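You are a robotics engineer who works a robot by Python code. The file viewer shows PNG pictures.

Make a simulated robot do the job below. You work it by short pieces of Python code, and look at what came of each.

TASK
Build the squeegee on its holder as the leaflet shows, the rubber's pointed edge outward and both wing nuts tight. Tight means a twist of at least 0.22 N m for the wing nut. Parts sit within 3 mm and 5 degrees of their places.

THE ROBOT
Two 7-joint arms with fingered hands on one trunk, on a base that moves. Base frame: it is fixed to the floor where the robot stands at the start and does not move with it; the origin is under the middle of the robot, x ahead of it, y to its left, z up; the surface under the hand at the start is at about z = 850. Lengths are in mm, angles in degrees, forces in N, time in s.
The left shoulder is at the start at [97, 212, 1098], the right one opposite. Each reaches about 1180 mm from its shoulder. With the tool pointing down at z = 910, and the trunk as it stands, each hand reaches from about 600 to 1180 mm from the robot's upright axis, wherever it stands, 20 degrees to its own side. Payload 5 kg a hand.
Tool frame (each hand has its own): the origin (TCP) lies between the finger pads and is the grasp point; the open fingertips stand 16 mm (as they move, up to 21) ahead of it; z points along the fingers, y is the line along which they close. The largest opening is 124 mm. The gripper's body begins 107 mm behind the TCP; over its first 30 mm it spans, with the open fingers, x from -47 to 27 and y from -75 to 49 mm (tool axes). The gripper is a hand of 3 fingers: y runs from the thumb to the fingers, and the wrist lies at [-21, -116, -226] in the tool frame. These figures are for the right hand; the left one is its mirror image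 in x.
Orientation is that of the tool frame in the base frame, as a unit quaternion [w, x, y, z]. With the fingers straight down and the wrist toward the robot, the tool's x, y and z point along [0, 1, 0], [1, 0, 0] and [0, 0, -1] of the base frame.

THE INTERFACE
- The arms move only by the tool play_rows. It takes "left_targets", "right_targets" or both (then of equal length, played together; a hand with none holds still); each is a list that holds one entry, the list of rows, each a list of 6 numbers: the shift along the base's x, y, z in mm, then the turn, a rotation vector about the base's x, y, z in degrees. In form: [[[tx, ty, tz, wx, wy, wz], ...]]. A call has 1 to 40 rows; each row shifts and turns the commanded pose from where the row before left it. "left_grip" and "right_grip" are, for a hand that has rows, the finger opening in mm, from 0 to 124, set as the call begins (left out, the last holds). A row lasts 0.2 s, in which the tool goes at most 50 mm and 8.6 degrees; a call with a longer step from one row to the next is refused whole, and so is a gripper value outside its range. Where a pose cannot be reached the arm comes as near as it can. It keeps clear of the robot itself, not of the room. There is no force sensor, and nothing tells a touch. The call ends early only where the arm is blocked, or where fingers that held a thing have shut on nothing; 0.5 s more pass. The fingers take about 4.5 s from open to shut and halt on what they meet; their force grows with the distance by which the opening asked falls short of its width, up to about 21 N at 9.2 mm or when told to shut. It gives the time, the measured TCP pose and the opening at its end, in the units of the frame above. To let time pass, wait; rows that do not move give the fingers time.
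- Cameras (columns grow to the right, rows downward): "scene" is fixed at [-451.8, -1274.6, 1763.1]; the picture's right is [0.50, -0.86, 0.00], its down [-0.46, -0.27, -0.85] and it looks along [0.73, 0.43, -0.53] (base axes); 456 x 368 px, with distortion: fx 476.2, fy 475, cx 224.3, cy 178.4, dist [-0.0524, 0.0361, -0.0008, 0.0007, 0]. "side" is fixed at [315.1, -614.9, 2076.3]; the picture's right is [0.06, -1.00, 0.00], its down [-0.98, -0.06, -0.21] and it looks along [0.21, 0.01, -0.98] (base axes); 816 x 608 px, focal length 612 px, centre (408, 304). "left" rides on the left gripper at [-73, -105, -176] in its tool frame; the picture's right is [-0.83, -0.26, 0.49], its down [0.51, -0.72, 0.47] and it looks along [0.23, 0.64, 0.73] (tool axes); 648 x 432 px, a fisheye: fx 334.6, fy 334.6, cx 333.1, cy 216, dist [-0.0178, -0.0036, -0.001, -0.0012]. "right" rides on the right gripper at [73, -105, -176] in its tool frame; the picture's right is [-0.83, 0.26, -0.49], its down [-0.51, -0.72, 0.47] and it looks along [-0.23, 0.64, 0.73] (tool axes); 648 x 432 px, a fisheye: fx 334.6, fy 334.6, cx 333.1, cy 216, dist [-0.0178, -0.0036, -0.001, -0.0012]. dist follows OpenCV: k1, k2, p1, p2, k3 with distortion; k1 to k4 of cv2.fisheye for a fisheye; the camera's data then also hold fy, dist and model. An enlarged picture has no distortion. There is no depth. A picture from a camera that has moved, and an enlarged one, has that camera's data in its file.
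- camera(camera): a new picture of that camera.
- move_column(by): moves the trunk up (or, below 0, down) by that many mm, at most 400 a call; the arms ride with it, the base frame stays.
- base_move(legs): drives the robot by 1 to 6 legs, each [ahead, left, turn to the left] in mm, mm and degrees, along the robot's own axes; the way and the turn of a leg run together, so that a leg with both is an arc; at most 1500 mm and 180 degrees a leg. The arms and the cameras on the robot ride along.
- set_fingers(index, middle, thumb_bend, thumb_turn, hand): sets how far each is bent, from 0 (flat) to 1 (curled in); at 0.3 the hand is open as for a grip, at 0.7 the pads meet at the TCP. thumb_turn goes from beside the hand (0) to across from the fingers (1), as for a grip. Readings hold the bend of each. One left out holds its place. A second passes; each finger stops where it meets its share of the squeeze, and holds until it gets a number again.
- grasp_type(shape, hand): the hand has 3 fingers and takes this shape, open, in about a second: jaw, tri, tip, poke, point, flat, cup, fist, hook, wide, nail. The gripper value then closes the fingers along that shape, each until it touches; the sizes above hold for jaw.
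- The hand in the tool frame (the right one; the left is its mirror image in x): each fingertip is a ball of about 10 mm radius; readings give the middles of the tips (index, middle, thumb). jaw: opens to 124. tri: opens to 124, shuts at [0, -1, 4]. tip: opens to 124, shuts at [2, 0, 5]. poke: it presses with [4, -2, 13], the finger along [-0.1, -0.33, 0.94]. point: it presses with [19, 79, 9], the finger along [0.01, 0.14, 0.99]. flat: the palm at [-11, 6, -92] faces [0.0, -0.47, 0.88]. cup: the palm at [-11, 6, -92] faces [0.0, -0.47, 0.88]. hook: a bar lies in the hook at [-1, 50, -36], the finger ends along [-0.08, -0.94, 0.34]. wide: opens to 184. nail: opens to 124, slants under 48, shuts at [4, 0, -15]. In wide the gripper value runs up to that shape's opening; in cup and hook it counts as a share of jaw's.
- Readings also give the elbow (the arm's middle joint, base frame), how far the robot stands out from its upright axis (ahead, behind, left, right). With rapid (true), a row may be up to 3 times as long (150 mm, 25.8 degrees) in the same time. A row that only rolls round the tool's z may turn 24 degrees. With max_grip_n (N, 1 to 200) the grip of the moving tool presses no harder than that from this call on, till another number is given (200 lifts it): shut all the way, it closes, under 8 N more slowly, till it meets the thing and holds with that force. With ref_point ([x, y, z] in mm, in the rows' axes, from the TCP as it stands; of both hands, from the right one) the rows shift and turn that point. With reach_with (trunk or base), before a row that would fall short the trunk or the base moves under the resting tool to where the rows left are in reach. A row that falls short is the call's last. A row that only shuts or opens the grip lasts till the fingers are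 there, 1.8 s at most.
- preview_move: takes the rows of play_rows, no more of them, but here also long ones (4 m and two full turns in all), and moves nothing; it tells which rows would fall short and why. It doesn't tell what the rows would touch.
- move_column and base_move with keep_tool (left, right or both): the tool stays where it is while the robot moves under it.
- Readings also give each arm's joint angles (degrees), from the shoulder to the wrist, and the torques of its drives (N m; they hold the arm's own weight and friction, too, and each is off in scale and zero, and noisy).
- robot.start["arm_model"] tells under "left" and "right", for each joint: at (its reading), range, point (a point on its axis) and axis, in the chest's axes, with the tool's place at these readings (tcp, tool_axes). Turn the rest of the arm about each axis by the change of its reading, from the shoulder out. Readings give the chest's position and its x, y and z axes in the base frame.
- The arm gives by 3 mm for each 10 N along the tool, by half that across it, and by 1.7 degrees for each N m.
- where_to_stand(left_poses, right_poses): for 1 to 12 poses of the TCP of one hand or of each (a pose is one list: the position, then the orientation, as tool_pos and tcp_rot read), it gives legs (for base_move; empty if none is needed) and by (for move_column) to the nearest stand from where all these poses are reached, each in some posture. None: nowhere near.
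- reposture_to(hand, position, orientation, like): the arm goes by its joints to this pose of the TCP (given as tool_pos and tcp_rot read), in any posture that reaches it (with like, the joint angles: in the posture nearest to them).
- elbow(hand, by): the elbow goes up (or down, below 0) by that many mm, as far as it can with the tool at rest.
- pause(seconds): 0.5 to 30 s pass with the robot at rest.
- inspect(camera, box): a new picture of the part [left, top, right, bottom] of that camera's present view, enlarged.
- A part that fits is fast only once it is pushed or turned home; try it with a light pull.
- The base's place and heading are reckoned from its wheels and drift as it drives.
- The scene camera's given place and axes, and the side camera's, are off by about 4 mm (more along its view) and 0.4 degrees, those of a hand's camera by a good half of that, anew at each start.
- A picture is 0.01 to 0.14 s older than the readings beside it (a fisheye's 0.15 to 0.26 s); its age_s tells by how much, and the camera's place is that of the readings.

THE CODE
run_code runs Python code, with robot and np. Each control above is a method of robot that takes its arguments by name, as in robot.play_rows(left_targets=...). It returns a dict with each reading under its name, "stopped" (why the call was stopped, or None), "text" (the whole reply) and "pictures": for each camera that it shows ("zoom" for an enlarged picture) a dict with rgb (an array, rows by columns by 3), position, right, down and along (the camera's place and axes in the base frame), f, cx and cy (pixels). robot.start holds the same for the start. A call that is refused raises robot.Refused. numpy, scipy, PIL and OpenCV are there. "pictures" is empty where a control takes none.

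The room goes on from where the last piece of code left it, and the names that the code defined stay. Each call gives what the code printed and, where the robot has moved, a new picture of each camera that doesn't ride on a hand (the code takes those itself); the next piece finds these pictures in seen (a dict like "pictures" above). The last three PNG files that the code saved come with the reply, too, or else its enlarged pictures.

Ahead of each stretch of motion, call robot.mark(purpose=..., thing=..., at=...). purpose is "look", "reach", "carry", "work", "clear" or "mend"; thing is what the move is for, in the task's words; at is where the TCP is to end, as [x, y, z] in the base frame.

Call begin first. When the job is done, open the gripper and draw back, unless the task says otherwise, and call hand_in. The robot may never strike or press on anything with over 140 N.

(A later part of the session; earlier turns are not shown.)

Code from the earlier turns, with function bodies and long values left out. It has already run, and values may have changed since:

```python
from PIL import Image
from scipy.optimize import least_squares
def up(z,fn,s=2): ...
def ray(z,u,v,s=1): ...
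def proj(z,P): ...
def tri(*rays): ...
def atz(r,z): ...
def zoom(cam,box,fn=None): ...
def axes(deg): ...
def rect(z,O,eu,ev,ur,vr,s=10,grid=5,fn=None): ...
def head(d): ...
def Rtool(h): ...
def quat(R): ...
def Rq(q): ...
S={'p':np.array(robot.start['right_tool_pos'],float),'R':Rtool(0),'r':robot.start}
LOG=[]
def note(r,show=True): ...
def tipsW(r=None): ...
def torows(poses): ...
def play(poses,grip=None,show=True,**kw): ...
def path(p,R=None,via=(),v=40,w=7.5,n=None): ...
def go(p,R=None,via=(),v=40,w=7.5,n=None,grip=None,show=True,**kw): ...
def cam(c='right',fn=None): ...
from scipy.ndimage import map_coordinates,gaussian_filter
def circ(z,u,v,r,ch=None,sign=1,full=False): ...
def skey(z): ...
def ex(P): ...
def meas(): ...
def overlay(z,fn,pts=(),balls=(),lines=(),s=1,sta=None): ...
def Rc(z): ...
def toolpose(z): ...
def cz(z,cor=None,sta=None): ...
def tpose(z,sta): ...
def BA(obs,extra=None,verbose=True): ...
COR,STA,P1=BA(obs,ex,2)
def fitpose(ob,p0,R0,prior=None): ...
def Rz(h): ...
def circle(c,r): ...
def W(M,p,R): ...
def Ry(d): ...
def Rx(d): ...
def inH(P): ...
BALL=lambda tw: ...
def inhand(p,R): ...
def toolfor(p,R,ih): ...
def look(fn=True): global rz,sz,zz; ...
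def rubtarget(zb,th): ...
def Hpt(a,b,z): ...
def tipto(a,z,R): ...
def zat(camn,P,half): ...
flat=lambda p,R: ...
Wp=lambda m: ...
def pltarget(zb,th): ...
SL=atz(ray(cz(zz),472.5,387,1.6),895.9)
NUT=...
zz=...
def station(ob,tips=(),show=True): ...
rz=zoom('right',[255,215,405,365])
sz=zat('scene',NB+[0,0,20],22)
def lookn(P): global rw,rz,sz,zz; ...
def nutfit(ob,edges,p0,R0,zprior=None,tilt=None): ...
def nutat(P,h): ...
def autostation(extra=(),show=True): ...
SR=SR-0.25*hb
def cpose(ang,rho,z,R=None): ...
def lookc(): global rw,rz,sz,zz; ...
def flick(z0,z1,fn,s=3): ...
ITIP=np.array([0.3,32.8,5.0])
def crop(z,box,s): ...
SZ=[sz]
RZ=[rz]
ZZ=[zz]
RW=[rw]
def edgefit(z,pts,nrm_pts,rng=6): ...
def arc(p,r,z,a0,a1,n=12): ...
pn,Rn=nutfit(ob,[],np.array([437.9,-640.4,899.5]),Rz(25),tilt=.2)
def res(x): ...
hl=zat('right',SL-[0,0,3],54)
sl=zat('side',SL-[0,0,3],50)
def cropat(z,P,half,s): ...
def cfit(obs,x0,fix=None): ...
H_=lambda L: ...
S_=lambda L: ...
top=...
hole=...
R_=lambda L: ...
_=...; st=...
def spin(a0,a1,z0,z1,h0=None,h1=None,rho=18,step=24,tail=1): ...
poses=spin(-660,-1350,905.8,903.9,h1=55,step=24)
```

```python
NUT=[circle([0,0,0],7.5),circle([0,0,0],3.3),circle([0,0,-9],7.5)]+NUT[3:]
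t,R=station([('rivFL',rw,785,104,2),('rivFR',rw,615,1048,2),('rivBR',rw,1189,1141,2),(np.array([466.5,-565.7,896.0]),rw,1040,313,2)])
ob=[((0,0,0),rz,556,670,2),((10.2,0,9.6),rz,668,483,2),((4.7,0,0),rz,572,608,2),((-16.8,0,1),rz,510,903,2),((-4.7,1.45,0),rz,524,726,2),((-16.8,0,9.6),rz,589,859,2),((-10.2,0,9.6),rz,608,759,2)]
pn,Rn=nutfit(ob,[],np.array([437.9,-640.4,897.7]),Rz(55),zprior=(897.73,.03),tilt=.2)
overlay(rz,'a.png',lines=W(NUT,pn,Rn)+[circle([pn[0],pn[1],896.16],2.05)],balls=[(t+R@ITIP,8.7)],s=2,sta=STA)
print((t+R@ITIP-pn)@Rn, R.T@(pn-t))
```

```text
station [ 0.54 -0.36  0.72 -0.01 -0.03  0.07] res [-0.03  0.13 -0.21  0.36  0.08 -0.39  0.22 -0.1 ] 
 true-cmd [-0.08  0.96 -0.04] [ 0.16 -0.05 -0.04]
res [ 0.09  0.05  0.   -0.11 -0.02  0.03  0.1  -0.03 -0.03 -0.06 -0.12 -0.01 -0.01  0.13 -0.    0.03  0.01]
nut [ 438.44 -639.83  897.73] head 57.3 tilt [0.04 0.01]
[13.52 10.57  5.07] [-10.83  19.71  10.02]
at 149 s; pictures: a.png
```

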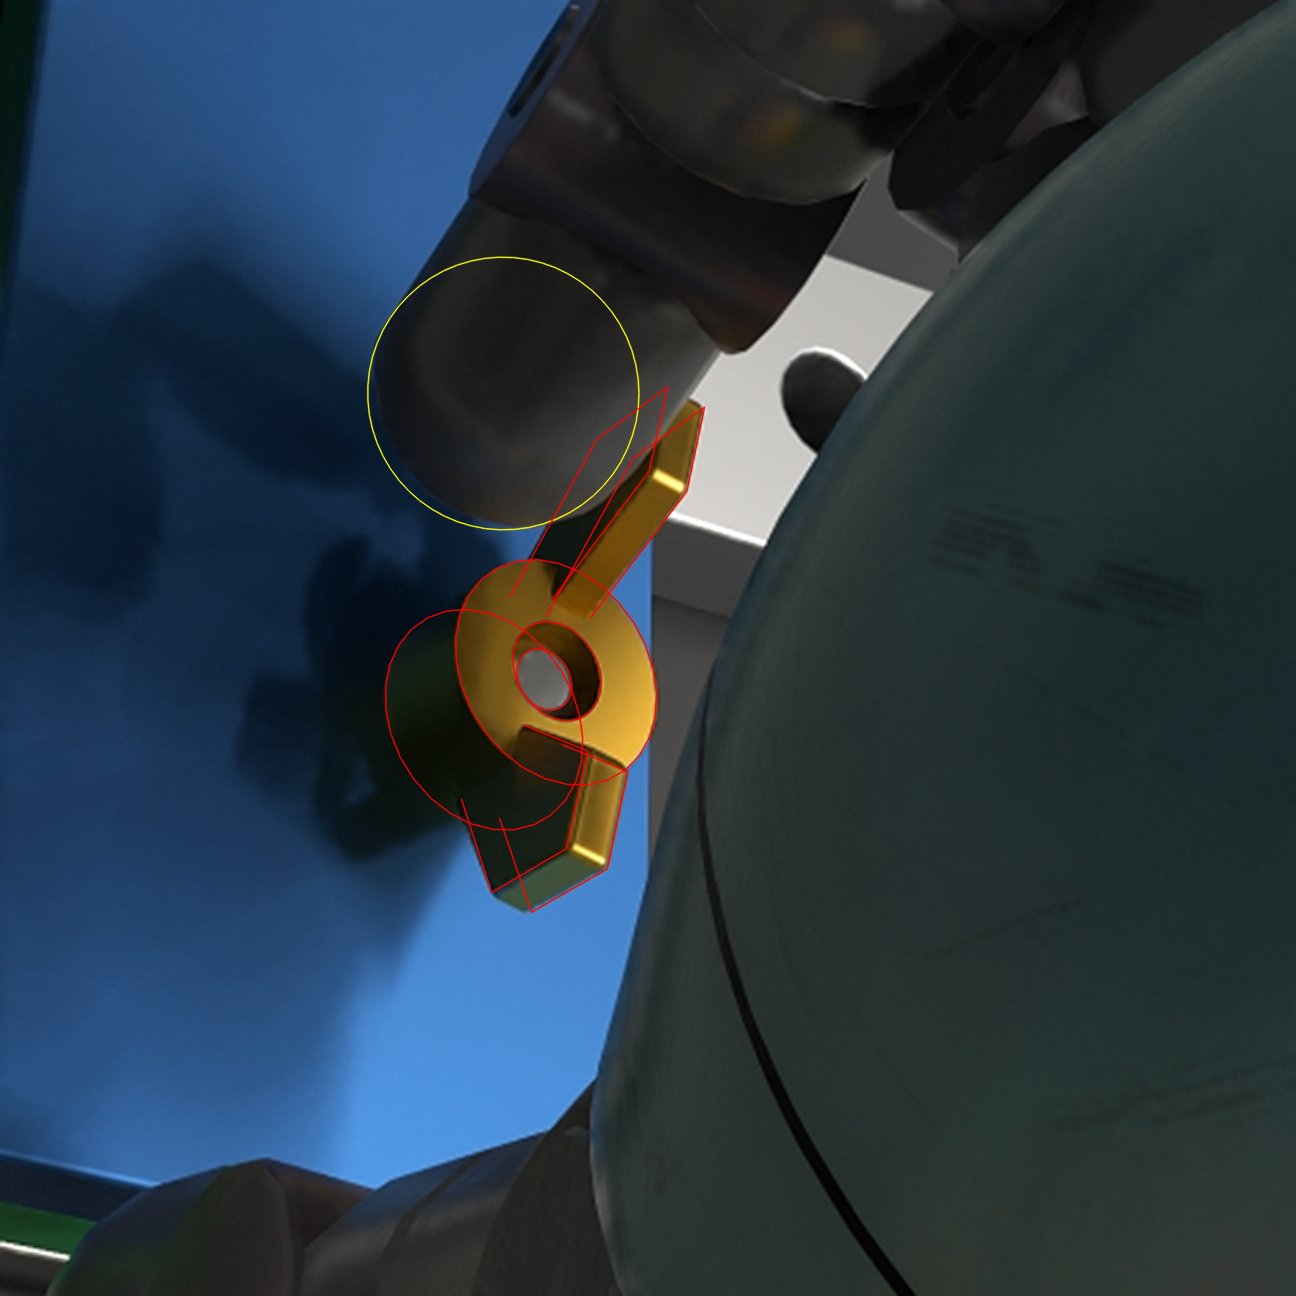

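```python
OFF=np.array([-0.3,0.7,0.0]); AX=np.array([437.6,-640.2,0.])
CC=np.array([2.0,-0.4,0.])
def kpose(h,z=907.8): 
    R=Rtool(h); return (np.array([AX[0],AX[1],z])-R@CC-OFF,R)
def closein(a0,h,zb,zt):
    global ITIP
    I0=ITIP.copy(); out=[]
    for k,fa in enumerate([.22,.55,.85,1.05,1.08]):
        s=(k+1)/6; ITIP=I0*(1-s)+np.array([2.0,15.7,4.5])*s
        out.append(cpose(a0+(h-a0)*fa,18-1.2*s,zb+(zt-4.5-zb)*s,Rtool(h)))
    ITIP=I0
    return out+[kpose(h,zt)]*3
poses=closein(90,55,902.8,907.8)
print(np.array(torows(poses)).round(1))
robot.mark(purpose='work',thing='wing nut on the right stud',at=[float(x) for x in poses[-1][0]])
r=play(poses,grip=12.3)
def lookk():
    global rz,sz,zz,rw
    P=SR if AX[1]<-600 else SL
    rz=zoom('right',[270,235,380,345]); sz=zat('scene',P+[0,0,18],22); zz=zat('side',P+[0,0,8],35); rw=zoom('right',[150,130,400,380])
    SZ.append(sz);RZ.append(rz);ZZ.append(zz);RW.append(rw)
lookk()
up(rz,'a.png',2); up(rw,'b.png',2); up(zz,'c.png',1)
```

```text
[[ 5.3  2.6  0.   0.   0.  -0. ]
 [ 5.3  1.1  0.   0.   0.   0. ]
 [ 4.7  0.7  0.   0.   0.   0. ]
 [ 3.5  0.8  0.   0.   0.   0. ]
 [ 2.   1.8  0.   0.   0.   0. ]
 [ 0.7  1.9  0.   0.   0.   0. ]
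 [ 0.   0.   0.   0.   0.   0. ]
 [ 0.   0.   0.   0.   0.   0. ]]
t 151.3 stop None pos [ 439.5 -641.   909.7] d [-0.27  0.72  1.9 ] head 54.83 dR [ 0.11 -0.03 -0.17] gap 10.5
  tips [[3.6, 9.2, 2.4], [-11.6, -4.5, -69.6], [-1.1, -10.1, 2.3]] bend [0.71, 1.0, 0.67, 1.0]
  q [-18.8, 65.1, 56.9, 103.9, 108.2, -81.2, -62.1] tau [4.8, 24.01, 17.96, 4.18, 0.89, 0.31, 0.36] chest [60.9, 0.8, 1213.9] elbow [-37.9, -656.7, 1072.9]
at 151 s; pictures: scene, side, a.png, b.png, c.png
```

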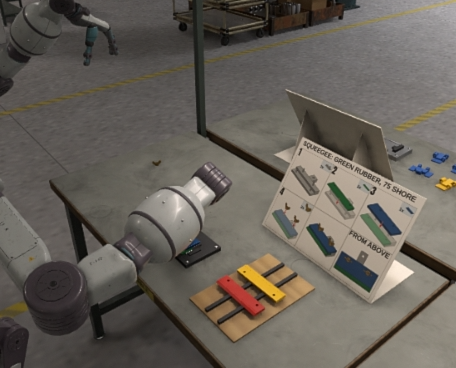

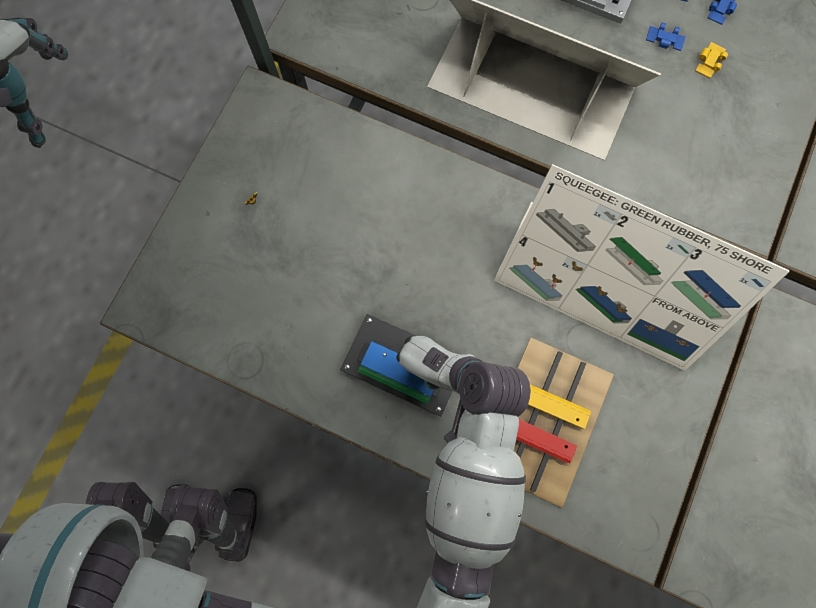

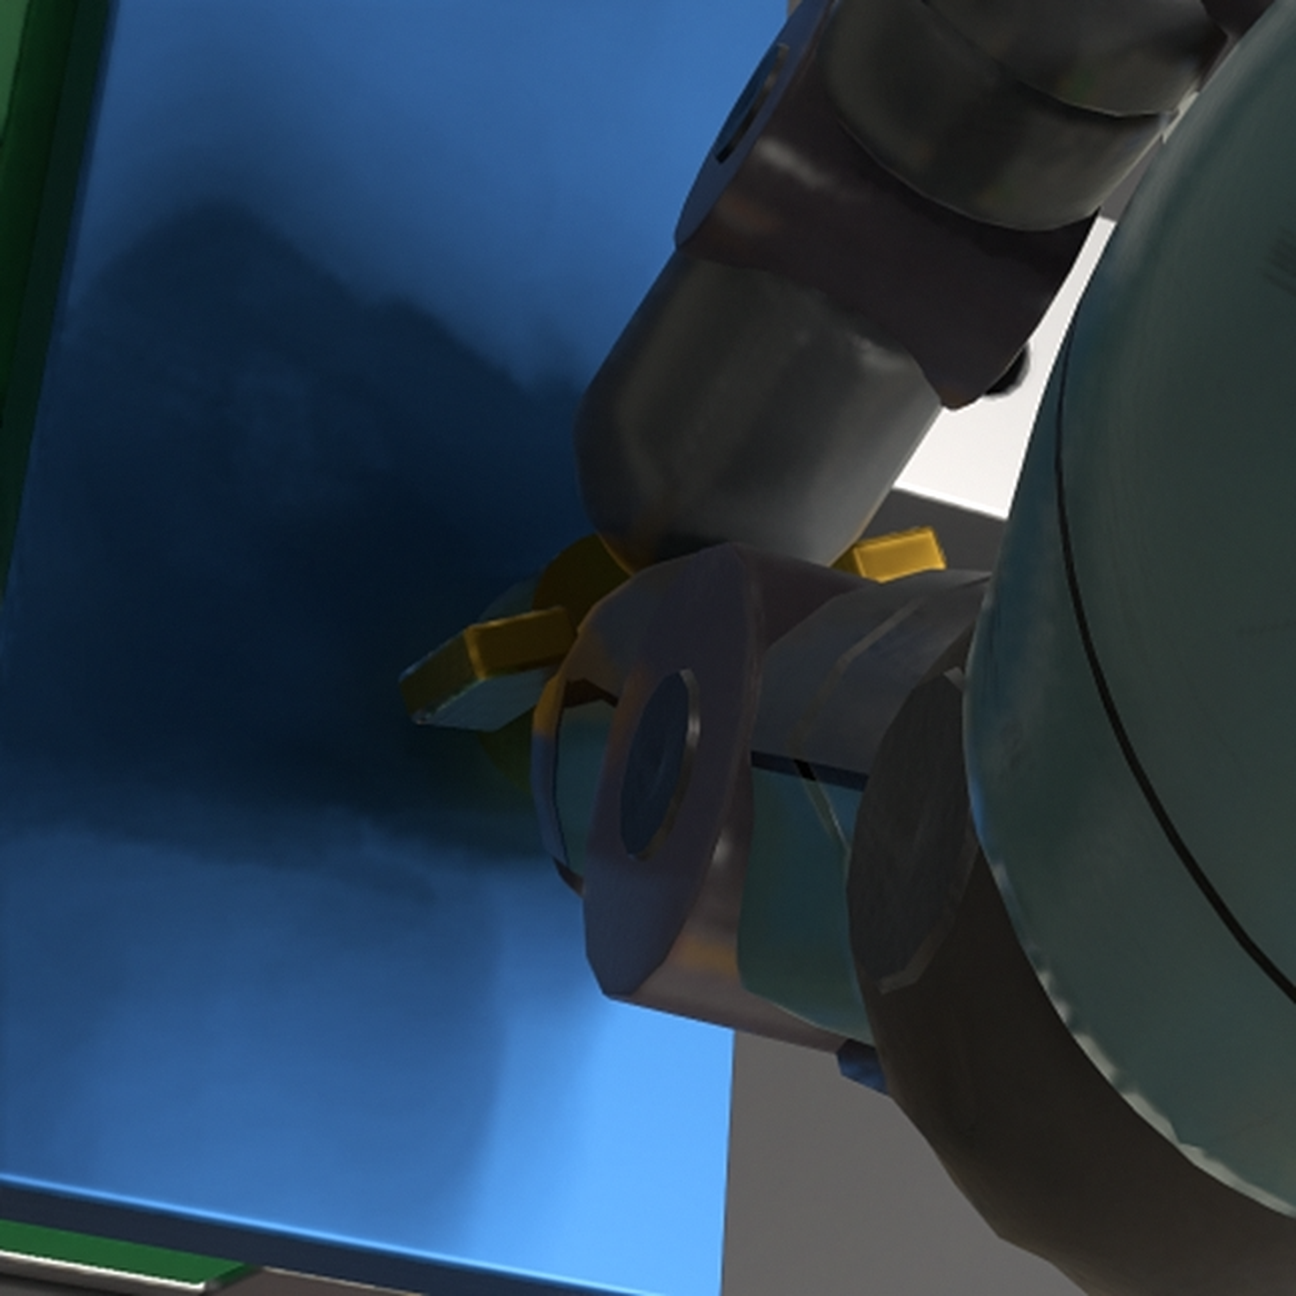

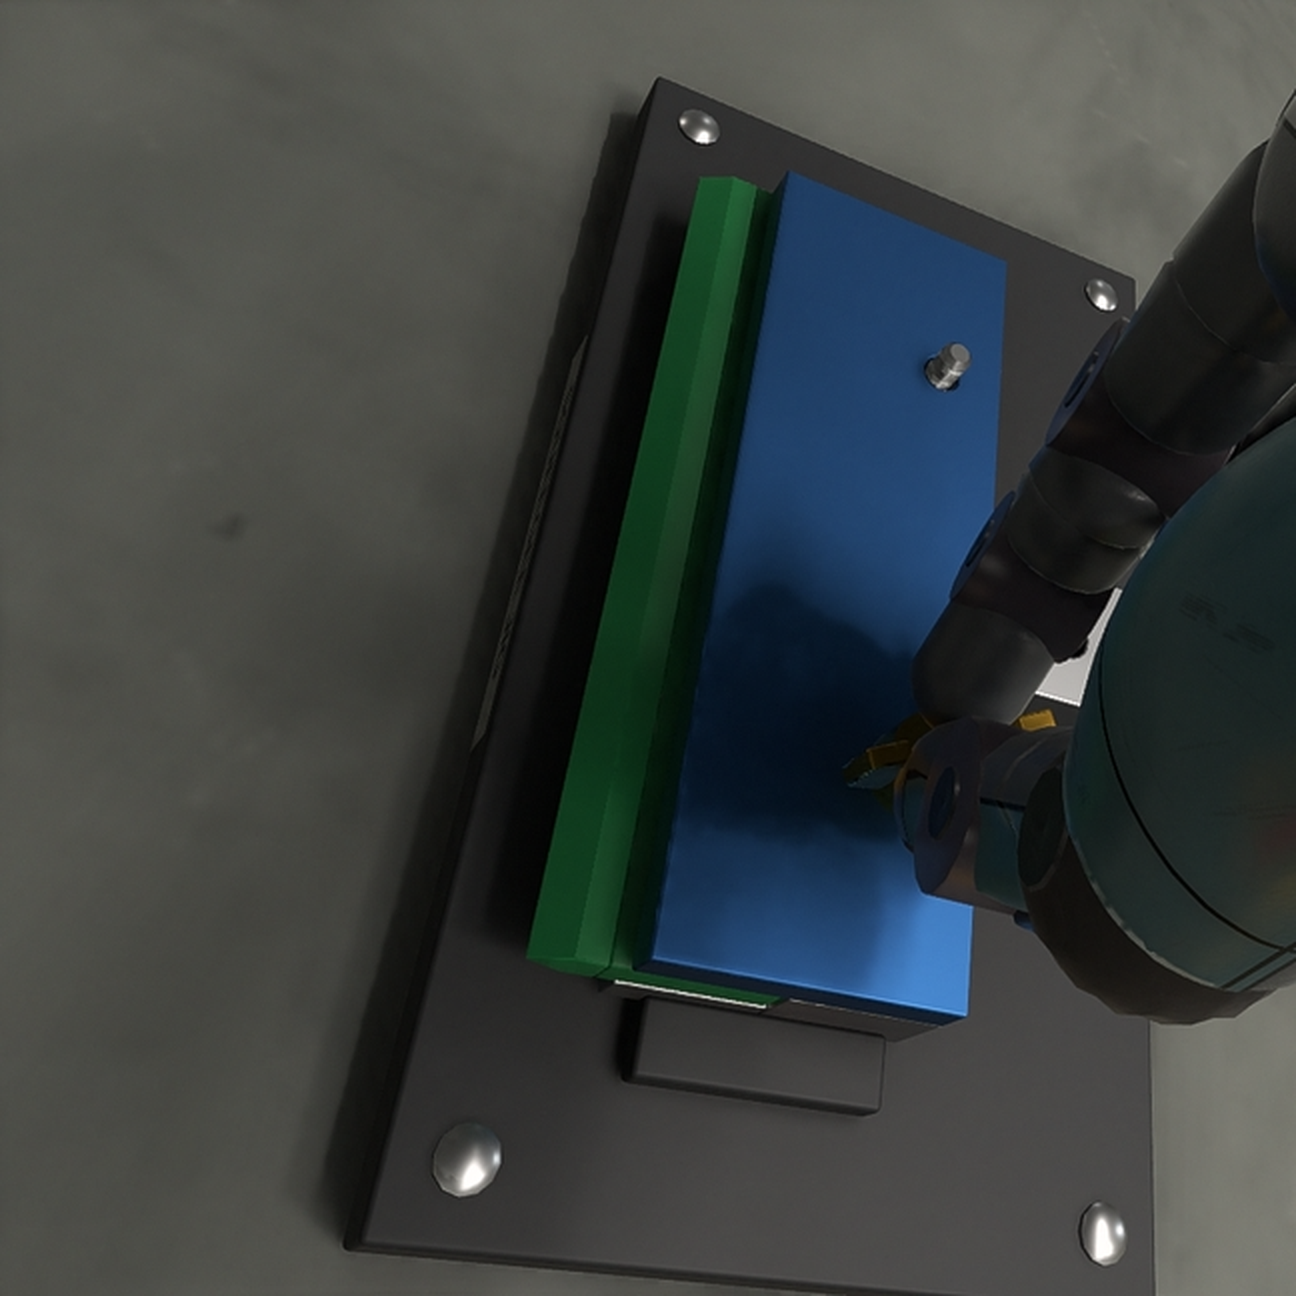

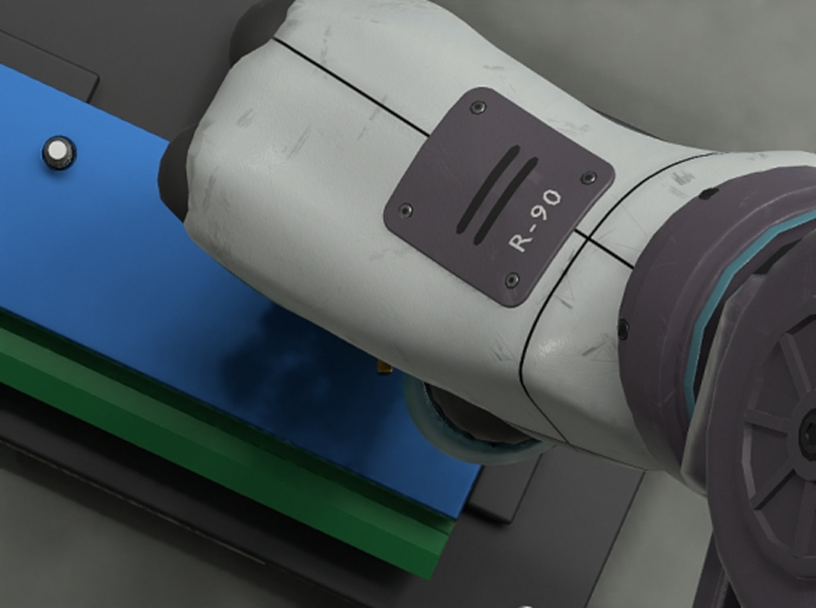

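```python
t,R=station([('rivFL',rw,699,127,2),('rivFR',rw,467,1159,2),('rivBR',rw,1103,1233,2),('rivBL',rw,1101,295,2),(np.array([466.5,-565.7,896.0]),rw,957,354,2)])
ob=[((16.8,0,9.6),rz,939,548,2),((10.2,0,9.6),rz,858,564,2),((-16.8,0,9.6),rz,473,654,2),((-10.2,0,9.6),rz,571,630,2),((-16.8,0,1),rz,407,700,2)]
pn,Rn=nutfit(ob,[(0,7.5,rz,533,600,2),(0,7.5,rz,580,538,2)],np.array([437.9,-640.4,897.6]),Rz(5),zprior=(897.6,.03),tilt=.2)
tw=t+np.array(S['r']['right_fingertips'])@R.T
overlay(rz,'a.png',lines=W(NUT,pn,Rn),balls=[(tw[0],8.7),(tw[2],10)],s=2,sta=STA)
print((tw-pn)@Rn, R.T@(pn-t))
for p,R_,r in LOG:
    if r.get('right_shape')=='tip': print(r['time'],r['right_finger_gap'],r['right_fingertips'][0],r['right_fingertips'][2])
```

```text
station [-1.94 -0.45  0.29 -0.04  0.03 -0.02] res [-0.03  0.2  -0.01  0.14 -0.14  0.08 -0.03  0.18  0.14 -0.57] 
 true-cmd [-0.13  0.68  1.64] [ 0.   -0.07 -0.18]
res [-0.03 -0.07 -0.26  0.14  0.05 -0.03  0.06  0.06  0.12 -0.11  0.04  0.01  0.01 -0.06  0.01]
nut [ 438.05 -640.74  897.6 ] head 3.6 tilt [-0.07  0.01]
[[  4.53   9.03   9.44]
 [  7.81 -11.19  81.44]
 [ -3.89  -8.96   9.54]] [ 1.47 -0.68 11.84]
111.7 111.3 [-0.2, 69.9, 2.5] [-0.2, -71.4, 1.1]
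116.1 44.6 [0.5, 32.6, 5.2] [0.1, -33.1, 2.7]
117.2 40.3 [1.2, 29.5, 4.8] [-0.4, -31.1, 3.0]
118.8 31.0 [2.0, 23.3, 5.3] [-1.1, -27.2, 2.9]
122.9 30.9 [2.0, 23.3, 5.3] [-1.1, -27.2, 2.9]
124.2 30.9 [2.0, 23.3, 5.3] [1.4, -27.2, 3.4]
124.7 30.6 [2.0, 23.3, 5.3] [1.4, -27.2, 3.4]
128.0 20.0 [3.2, 14.0, 3.7] [1.0, -17.4, 2.0]
132.4 45.4 [0.9, 32.1, 5.0] [-0.5, -34.6, 3.8]
135.0 46.0 [0.5, 31.5, 5.5] [-0.5, -34.6, 3.8]
138.3 45.7 [1.0, 34.8, 5.0] [-0.5, -34.6, 3.8]
142.4 47.2 [1.0, 34.8, 5.0] [-0.5, -34.6, 3.8]
149.2 44.5 [-0.5, 34.1, 6.4] [-0.5, -34.6, 3.8]
151.3 10.5 [3.6, 9.2, 2.4] [-1.1, -10.1, 2.3]
at 151 s; pictures: a.png
```

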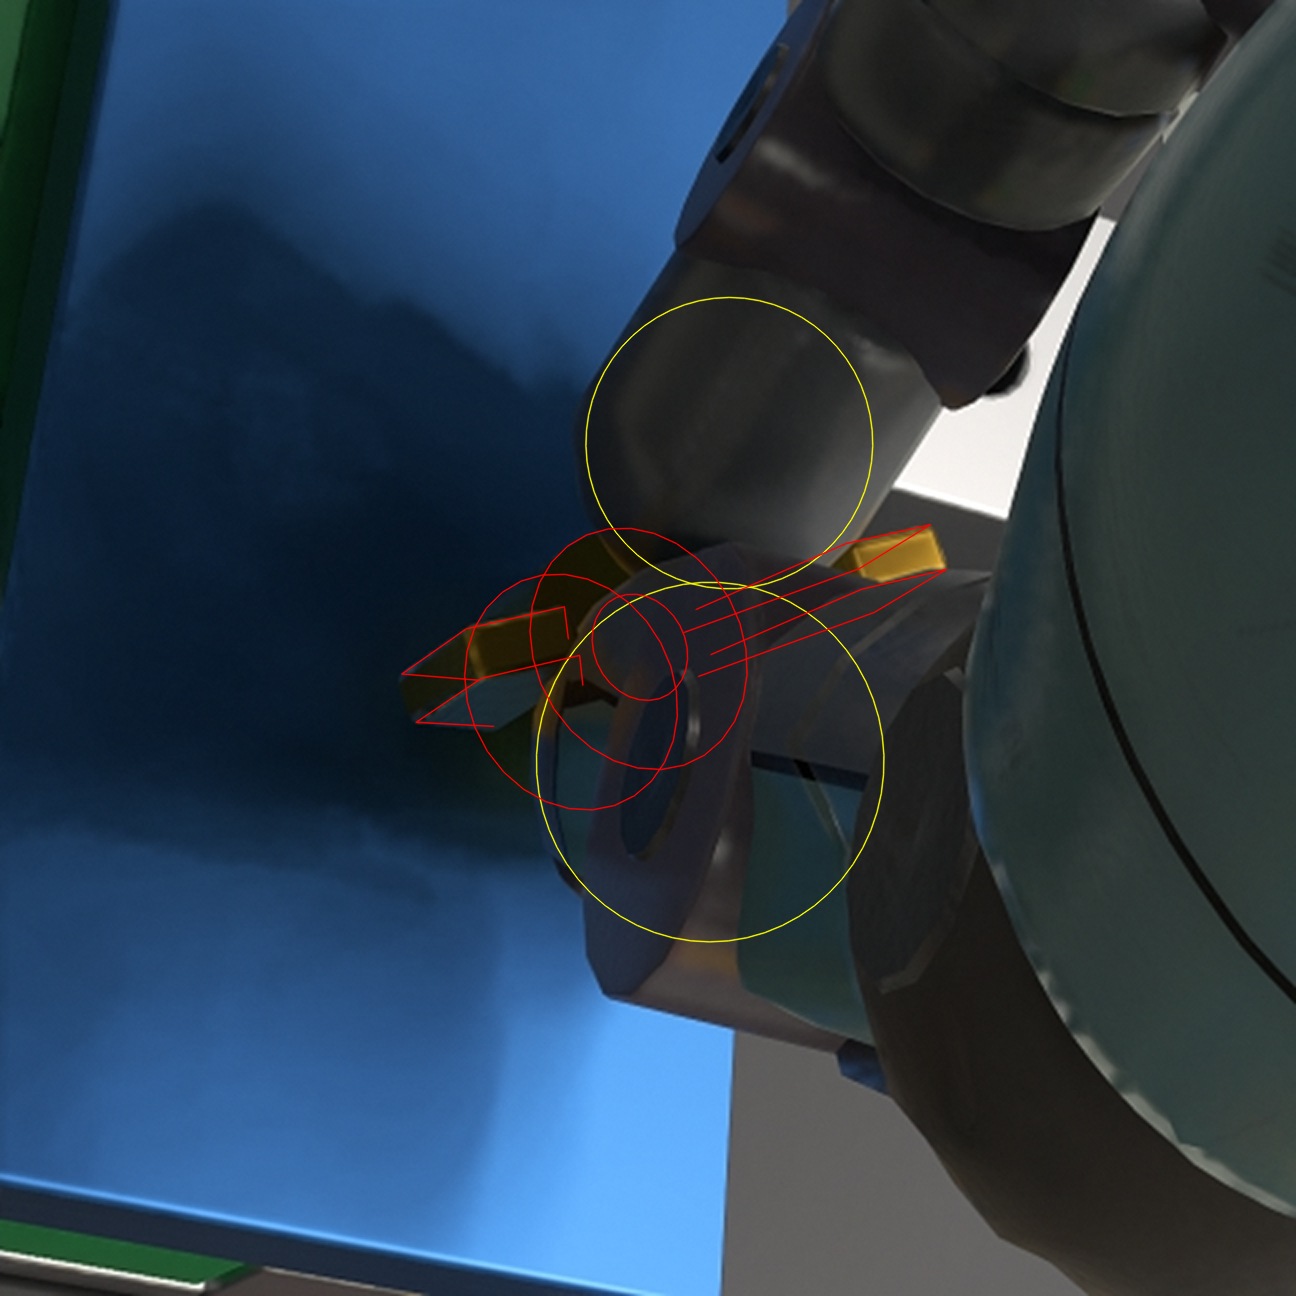

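```python
OFF=np.array([-0.1,0.7,1.1]); AX=np.array([437.7,-640.5,0.]); CC=np.array([1.7,-0.7,0.])
poses=[kpose(h,z) for h,z in [(52,908.5),(46,907.7),(39,906.9),(31.5,906.5),(24.5,906.5),(20,906.5),(20,906.5)]]
robot.mark(purpose='work',thing='wing nut on the right stud',at=[float(x) for x in poses[-1][0]])
r=play(poses,grip=19.5)
lookk()
up(rz,'a.png',2); up(rw,'b.png',2); up(sz,'c.png',2)
```

```text
t 153.0 stop None pos [ 439.5 -642.6  906.4] d [ 0.46 -0.04  1.  ] head 19.79 dR [ 0.07  0.09 -0.21] gap 18.6
  tips [[1.7, 19.2, 5.3], [-12.1, -3.9, -57.0], [-0.9, -20.0, 3.8]] bend [0.62, 0.93, 0.64, 1.0]
  q [-23.0, 57.9, 61.8, 114.5, 90.0, -67.9, -25.7] tau [2.37, 21.38, 20.52, 4.74, 0.86, 1.07, 0.32] chest [61.0, 0.5, 1213.7] elbow [-94.7, -635.8, 1051.3]
at 153 s; pictures: scene, side, a.png, b.png, c.png
```

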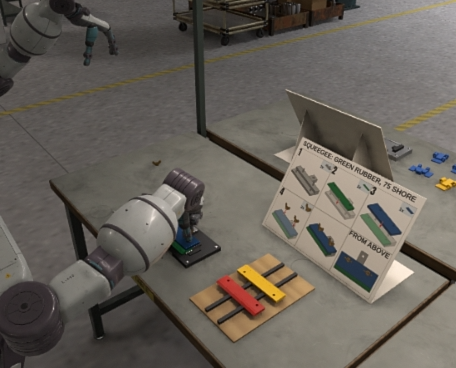

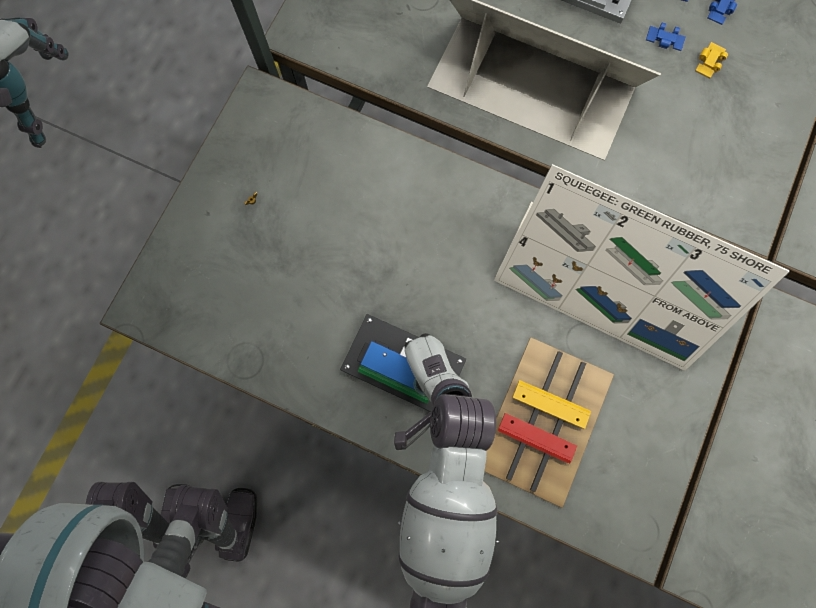

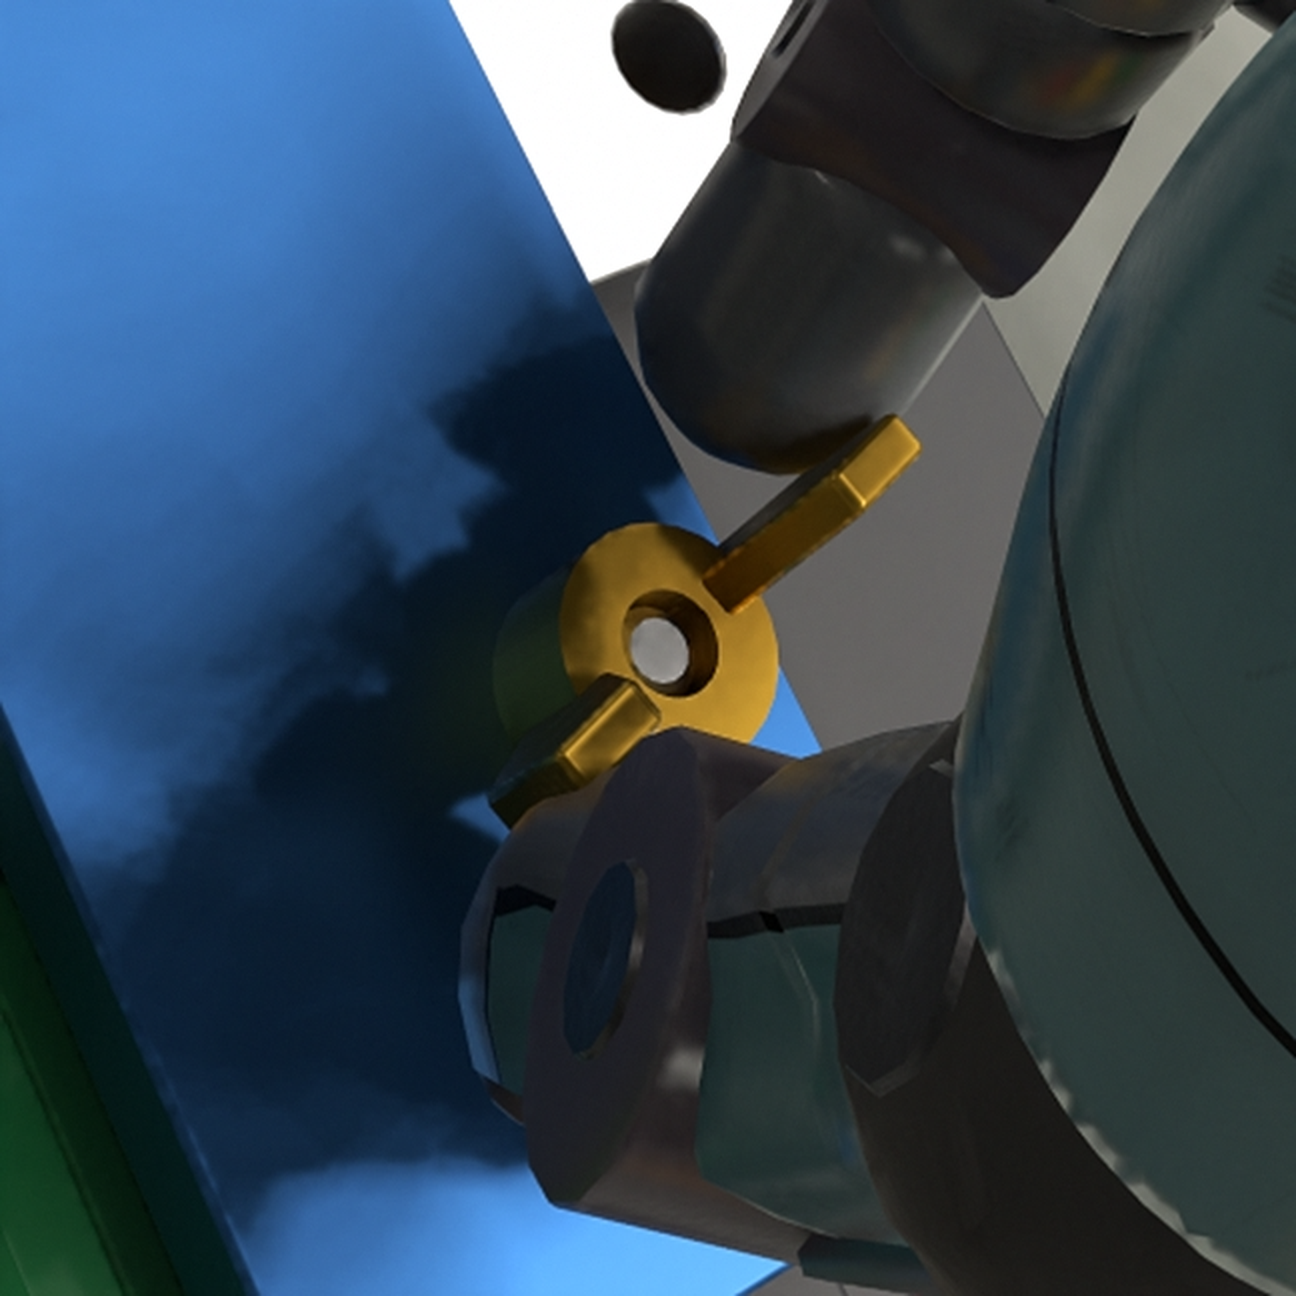

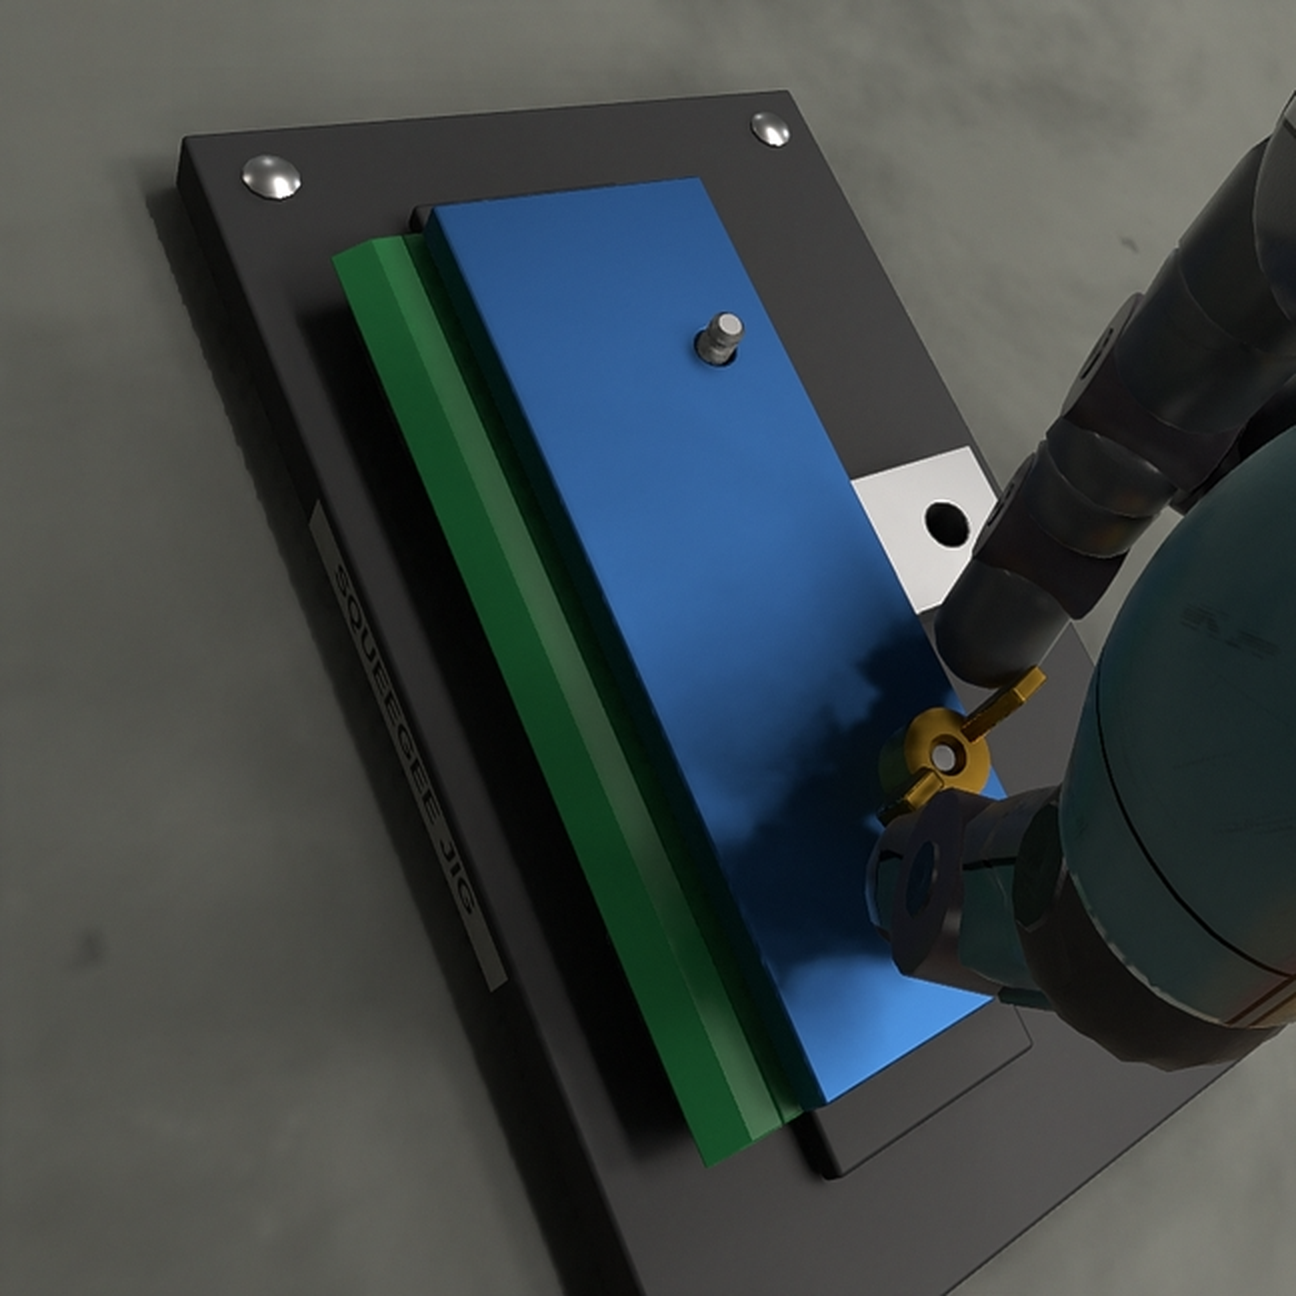

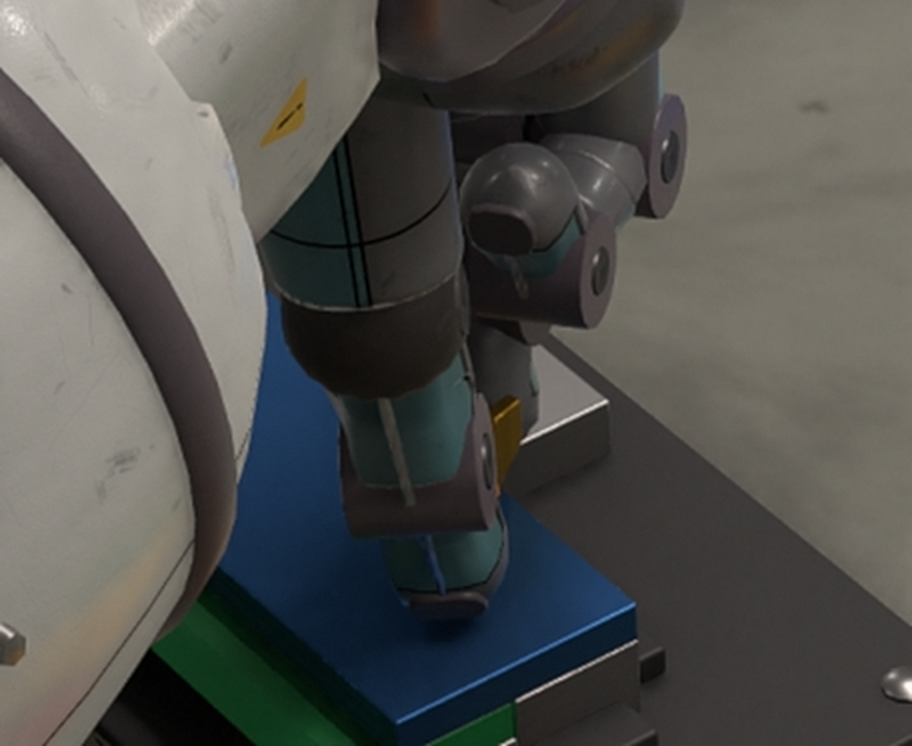

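```python
def rivets(z,show=False):
    ob=[]; sta={skey(z):np.r_[S['p']+OFF-toolpose(z)[0],0,0,0]}; c=cz(z,None,sta)
    g=gaussian_filter(z['rgb'].astype(float).mean(2),.7)
    for k in ('rivFL','rivBL','rivFR','rivBR'):
        u=proj(c,P1[k])[0]; d=(P1[k]-c['position'])@c['along']; rp=4.3*c['f']/d
        if not(rp*1.3<u[0]<648-rp*1.3 and rp*1.3<u[1]<648-rp*1.3): continue
        best=None
        U=proj(c,circle(P1[k]-[0,0,.5],4.05)); N=U-U.mean(0); N/=np.linalg.norm(N,axis=1)[:,None]
        for du in np.arange(-8,8.1,.25):
            for dv in np.arange(-8,8.1,.25):
                A=U+[du,dv]-N*1.5-.5;B=U+[du,dv]+N*1.5-.5
                a=map_coordinates(g,A.T[::-1],order=1);b=map_coordinates(g,B.T[::-1],order=1)
                sc=np.minimum(np.abs(a-b),25).mean()-np.abs(b-np.median(b)).mean()
                if best is None or sc>best[0]: best=(sc,du,dv)
        if show: print(k,best,(u+best[1:])*2)
        if best[0]>6: ob.append((k,z,u[0]+best[1],u[1]+best[2],1))
    return ob
def nut3(ob,z0,h0):
    def res(x):
        R=Rz(x[2]); p=np.array([x[0],x[1],z0]); r=[]
        for m,z,u,v,s in ob:
            c=cz(z,None,STA); Q=p+R@np.array(m,float); d=(Q-c['position'])@c['along']; r+=list((proj(c,Q)[0]-[u/s,v/s])*d/c['f'])
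        return np.array(r)
    s=least_squares(res,[AX[0],AX[1],h0]); return np.array([s.x[0],s.x[1],z0]),s.x[2],np.std(s.fun)
def autonut(z,z0,h0,dh=25):
    c=cz(z,None,STA); im=gaussian_filter(z['rgb'].astype(float),(.7,.7,0)); y=(im[...,0]-im[...,2])/(im[...,0]+im[...,2]+25); gold=np.clip((y-.12)/.2,0,1); lum=im[...,0]-im[...,2]
    hub=arc([0,0,0],1,0,0,350,36)
    def ring(r): return hub*r
    def rectpts(e):
        xs=np.linspace(11,16,6); L=[]
        for sg in (1,-1):
            L+=[(sg*x,s2*(1.45+e),9.6) for x in xs for s2 in (1,-1)]+[(sg*(16.7+e),yy,9.6) for yy in (-.8,0,.8)]+[(sg*(10.3-e),yy,9.6) for yy in (-.8,0,.8)]
        return np.array(L)
    A=np.vstack([ring(3.55),ring(7.25),rectpts(-.25),rectpts(-.25)]);B=np.vstack([ring(3.05),ring(7.75),rectpts(.25),rectpts(.25)])
    def sc(x,L):
        R=Rz(x[2]); p=np.array([x[0],x[1],z0]); a=proj(c,p+A@R.T)-.5;b=proj(c,p+B@R.T)-.5
        return np.clip(map_coordinates(L,a.T[::-1],order=1)-map_coordinates(L,b.T[::-1],order=1),-15,60).mean()
    L1=gaussian_filter(np.maximum(lum,0),2.0); L0=np.maximum(lum,0)
    cand=[(sc((AX[0]+dx,AX[1]+dy,h0+a),L1),AX[0]+dx,AX[1]+dy,h0+a) for dx in np.arange(-1.6,1.7,.4) for dy in np.arange(-1.6,1.7,.4) for a in np.arange(-dh,dh+.1,2.5)]
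    from scipy.optimize import minimize
    x=np.array(max(cand)[1:]); s=minimize(lambda x:-sc(x,L0),x,method='Nelder-Mead',options=dict(initial_simplex=np.vstack([x,x+np.diag([.2,.2,1])]),xatol=.01,fatol=.001))
    return np.array([s.x[0],s.x[1],z0]),s.x[2],-s.fun
KL=[]
def kstate(z0,hg,fn='a.png'):
    global t,R,pn,hn
    ob=rivets(rw)
    t,R=station(ob,show=False) if len(ob)>=2 else (S['p']+OFF,S['R'])
    if len(ob)<2: autostation()
    pn,hn,q=autonut(rz,z0,hg); tw=t+np.array(S['r']['right_fingertips'])@R.T
    print('riv',[o[0] for o in ob],'true-cmd',t-S['p'],'hand %.2f (cmd %.2f)'%(head(R[:,1]),head(S['R'][:,1])),'nut',pn,'wing %.1f lead %.1f q %.0f'%(hn,head(R[:,1])-hn,q),'nut in tool',R.T@(pn-t))
    print('  tips in nut',((tw-pn)@Rz(hn))[[0,2]].round(1).tolist())
    overlay(rz,fn,lines=W(NUT,pn,Rz(hn)),balls=[(tw[0],8.7),(tw[2],10)],s=2,sta=STA)
    KL.append(dict(t=S['r']['time'],cmd=head(S['R'][:,1]),hand=head(R[:,1]),wing=hn,tau=S['r']['right_joint torques'],q=S['r']['right_joint angles'],tips=S['r']['right_fingertips'],gap=S['r']['right_finger_gap'],rz=rz,sz=sz,zz=zz,rw=rw))
rivets(rw,True)
kstate(897.55,-8)
```

```text
rivFL (np.float64(10.167053368573688), np.float64(1.5), np.float64(-1.25)) [272.74 176.32]
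rivBL (np.float64(15.665000655156263), np.float64(2.25), np.float64(0.0)) [772.87 127.58]
rivBR (np.float64(3.112968162955558), np.float64(7.75), np.float64(3.0)) [1238.54  996.45]
riv ['rivFL', 'rivBL'] true-cmd [-0.18  1.23  0.14] hand 19.81 (cmd 20.00) nut [ 437.02 -640.86  897.55] wing -5.5 lead 25.3 q 46 nut in tool [ 1.06 -1.55  7.99]
  tips in nut [[18.5, 9.5, 2.6], [-15.8, -9.7, 4.2]]
at 153 s; pictures: a.png
```

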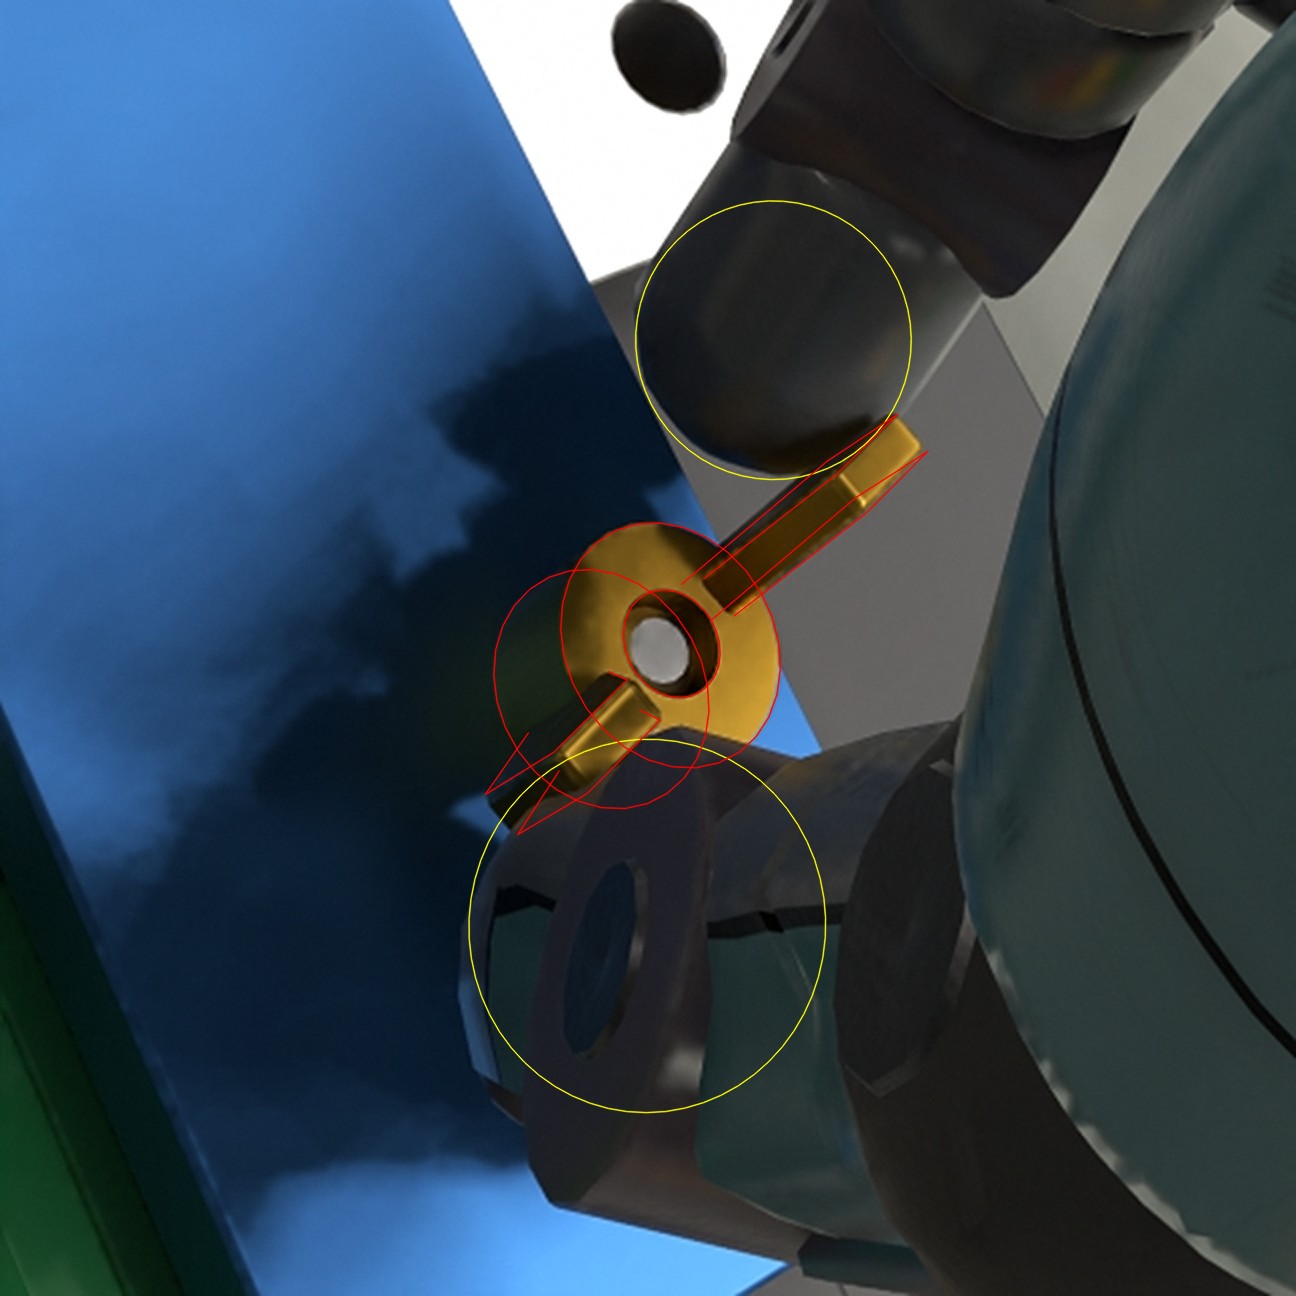

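```python
OFF=np.array([0.1,1.2,0.3]); AX=np.array([437.5,-640.6,0.]); CC=np.array([1.2,-0.7,0.])
ZK=905.9
poses=[kpose(h,ZK) for h in (19,16,12,8,6,6)]
robot.mark(purpose='work',thing='wing nut on the right stud',at=[float(x) for x in poses[-1][0]])
r=play(poses,grip=0,max_grip_n=8)
lookk(); kstate(897.47,-30)
up(rw,'b.png',2); up(sz,'c.png',2)
```

```text
t 154.7 stop None pos [ 437.  -642.2  906.7] d [-1.22  0.72  1.1 ] head 6.08 dR [-0.16 -0.01  0.08] gap 8.8
  tips [[3.2, 17.3, 5.1], [-12.3, -4.4, -64.7], [-1.1, -14.2, 4.1]] bend [0.65, 0.97, 0.69, 1.0]
  q [-23.9, 55.9, 62.4, 118.9, 79.7, -65.9, -8.7] tau [1.38, 20.36, 20.72, 3.62, 0.21, 1.85, 0.31] chest [60.7, 0.7, 1213.7] elbow [-106.4, -625.5, 1045.0]
riv ['rivFL', 'rivBL'] true-cmd [-0.66  1.44 -0.06] hand 5.96 (cmd 6.00) nut [ 437.67 -640.19  897.47] wing -24.8 lead 30.8 q 33 nut in tool [1.28 0.28 8.07]
  tips in nut [[13.7, 10.4, 2.9], [-11.2, -9.4, 4.0]]
at 155 s; pictures: scene, side, a.png, b.png, c.png
```

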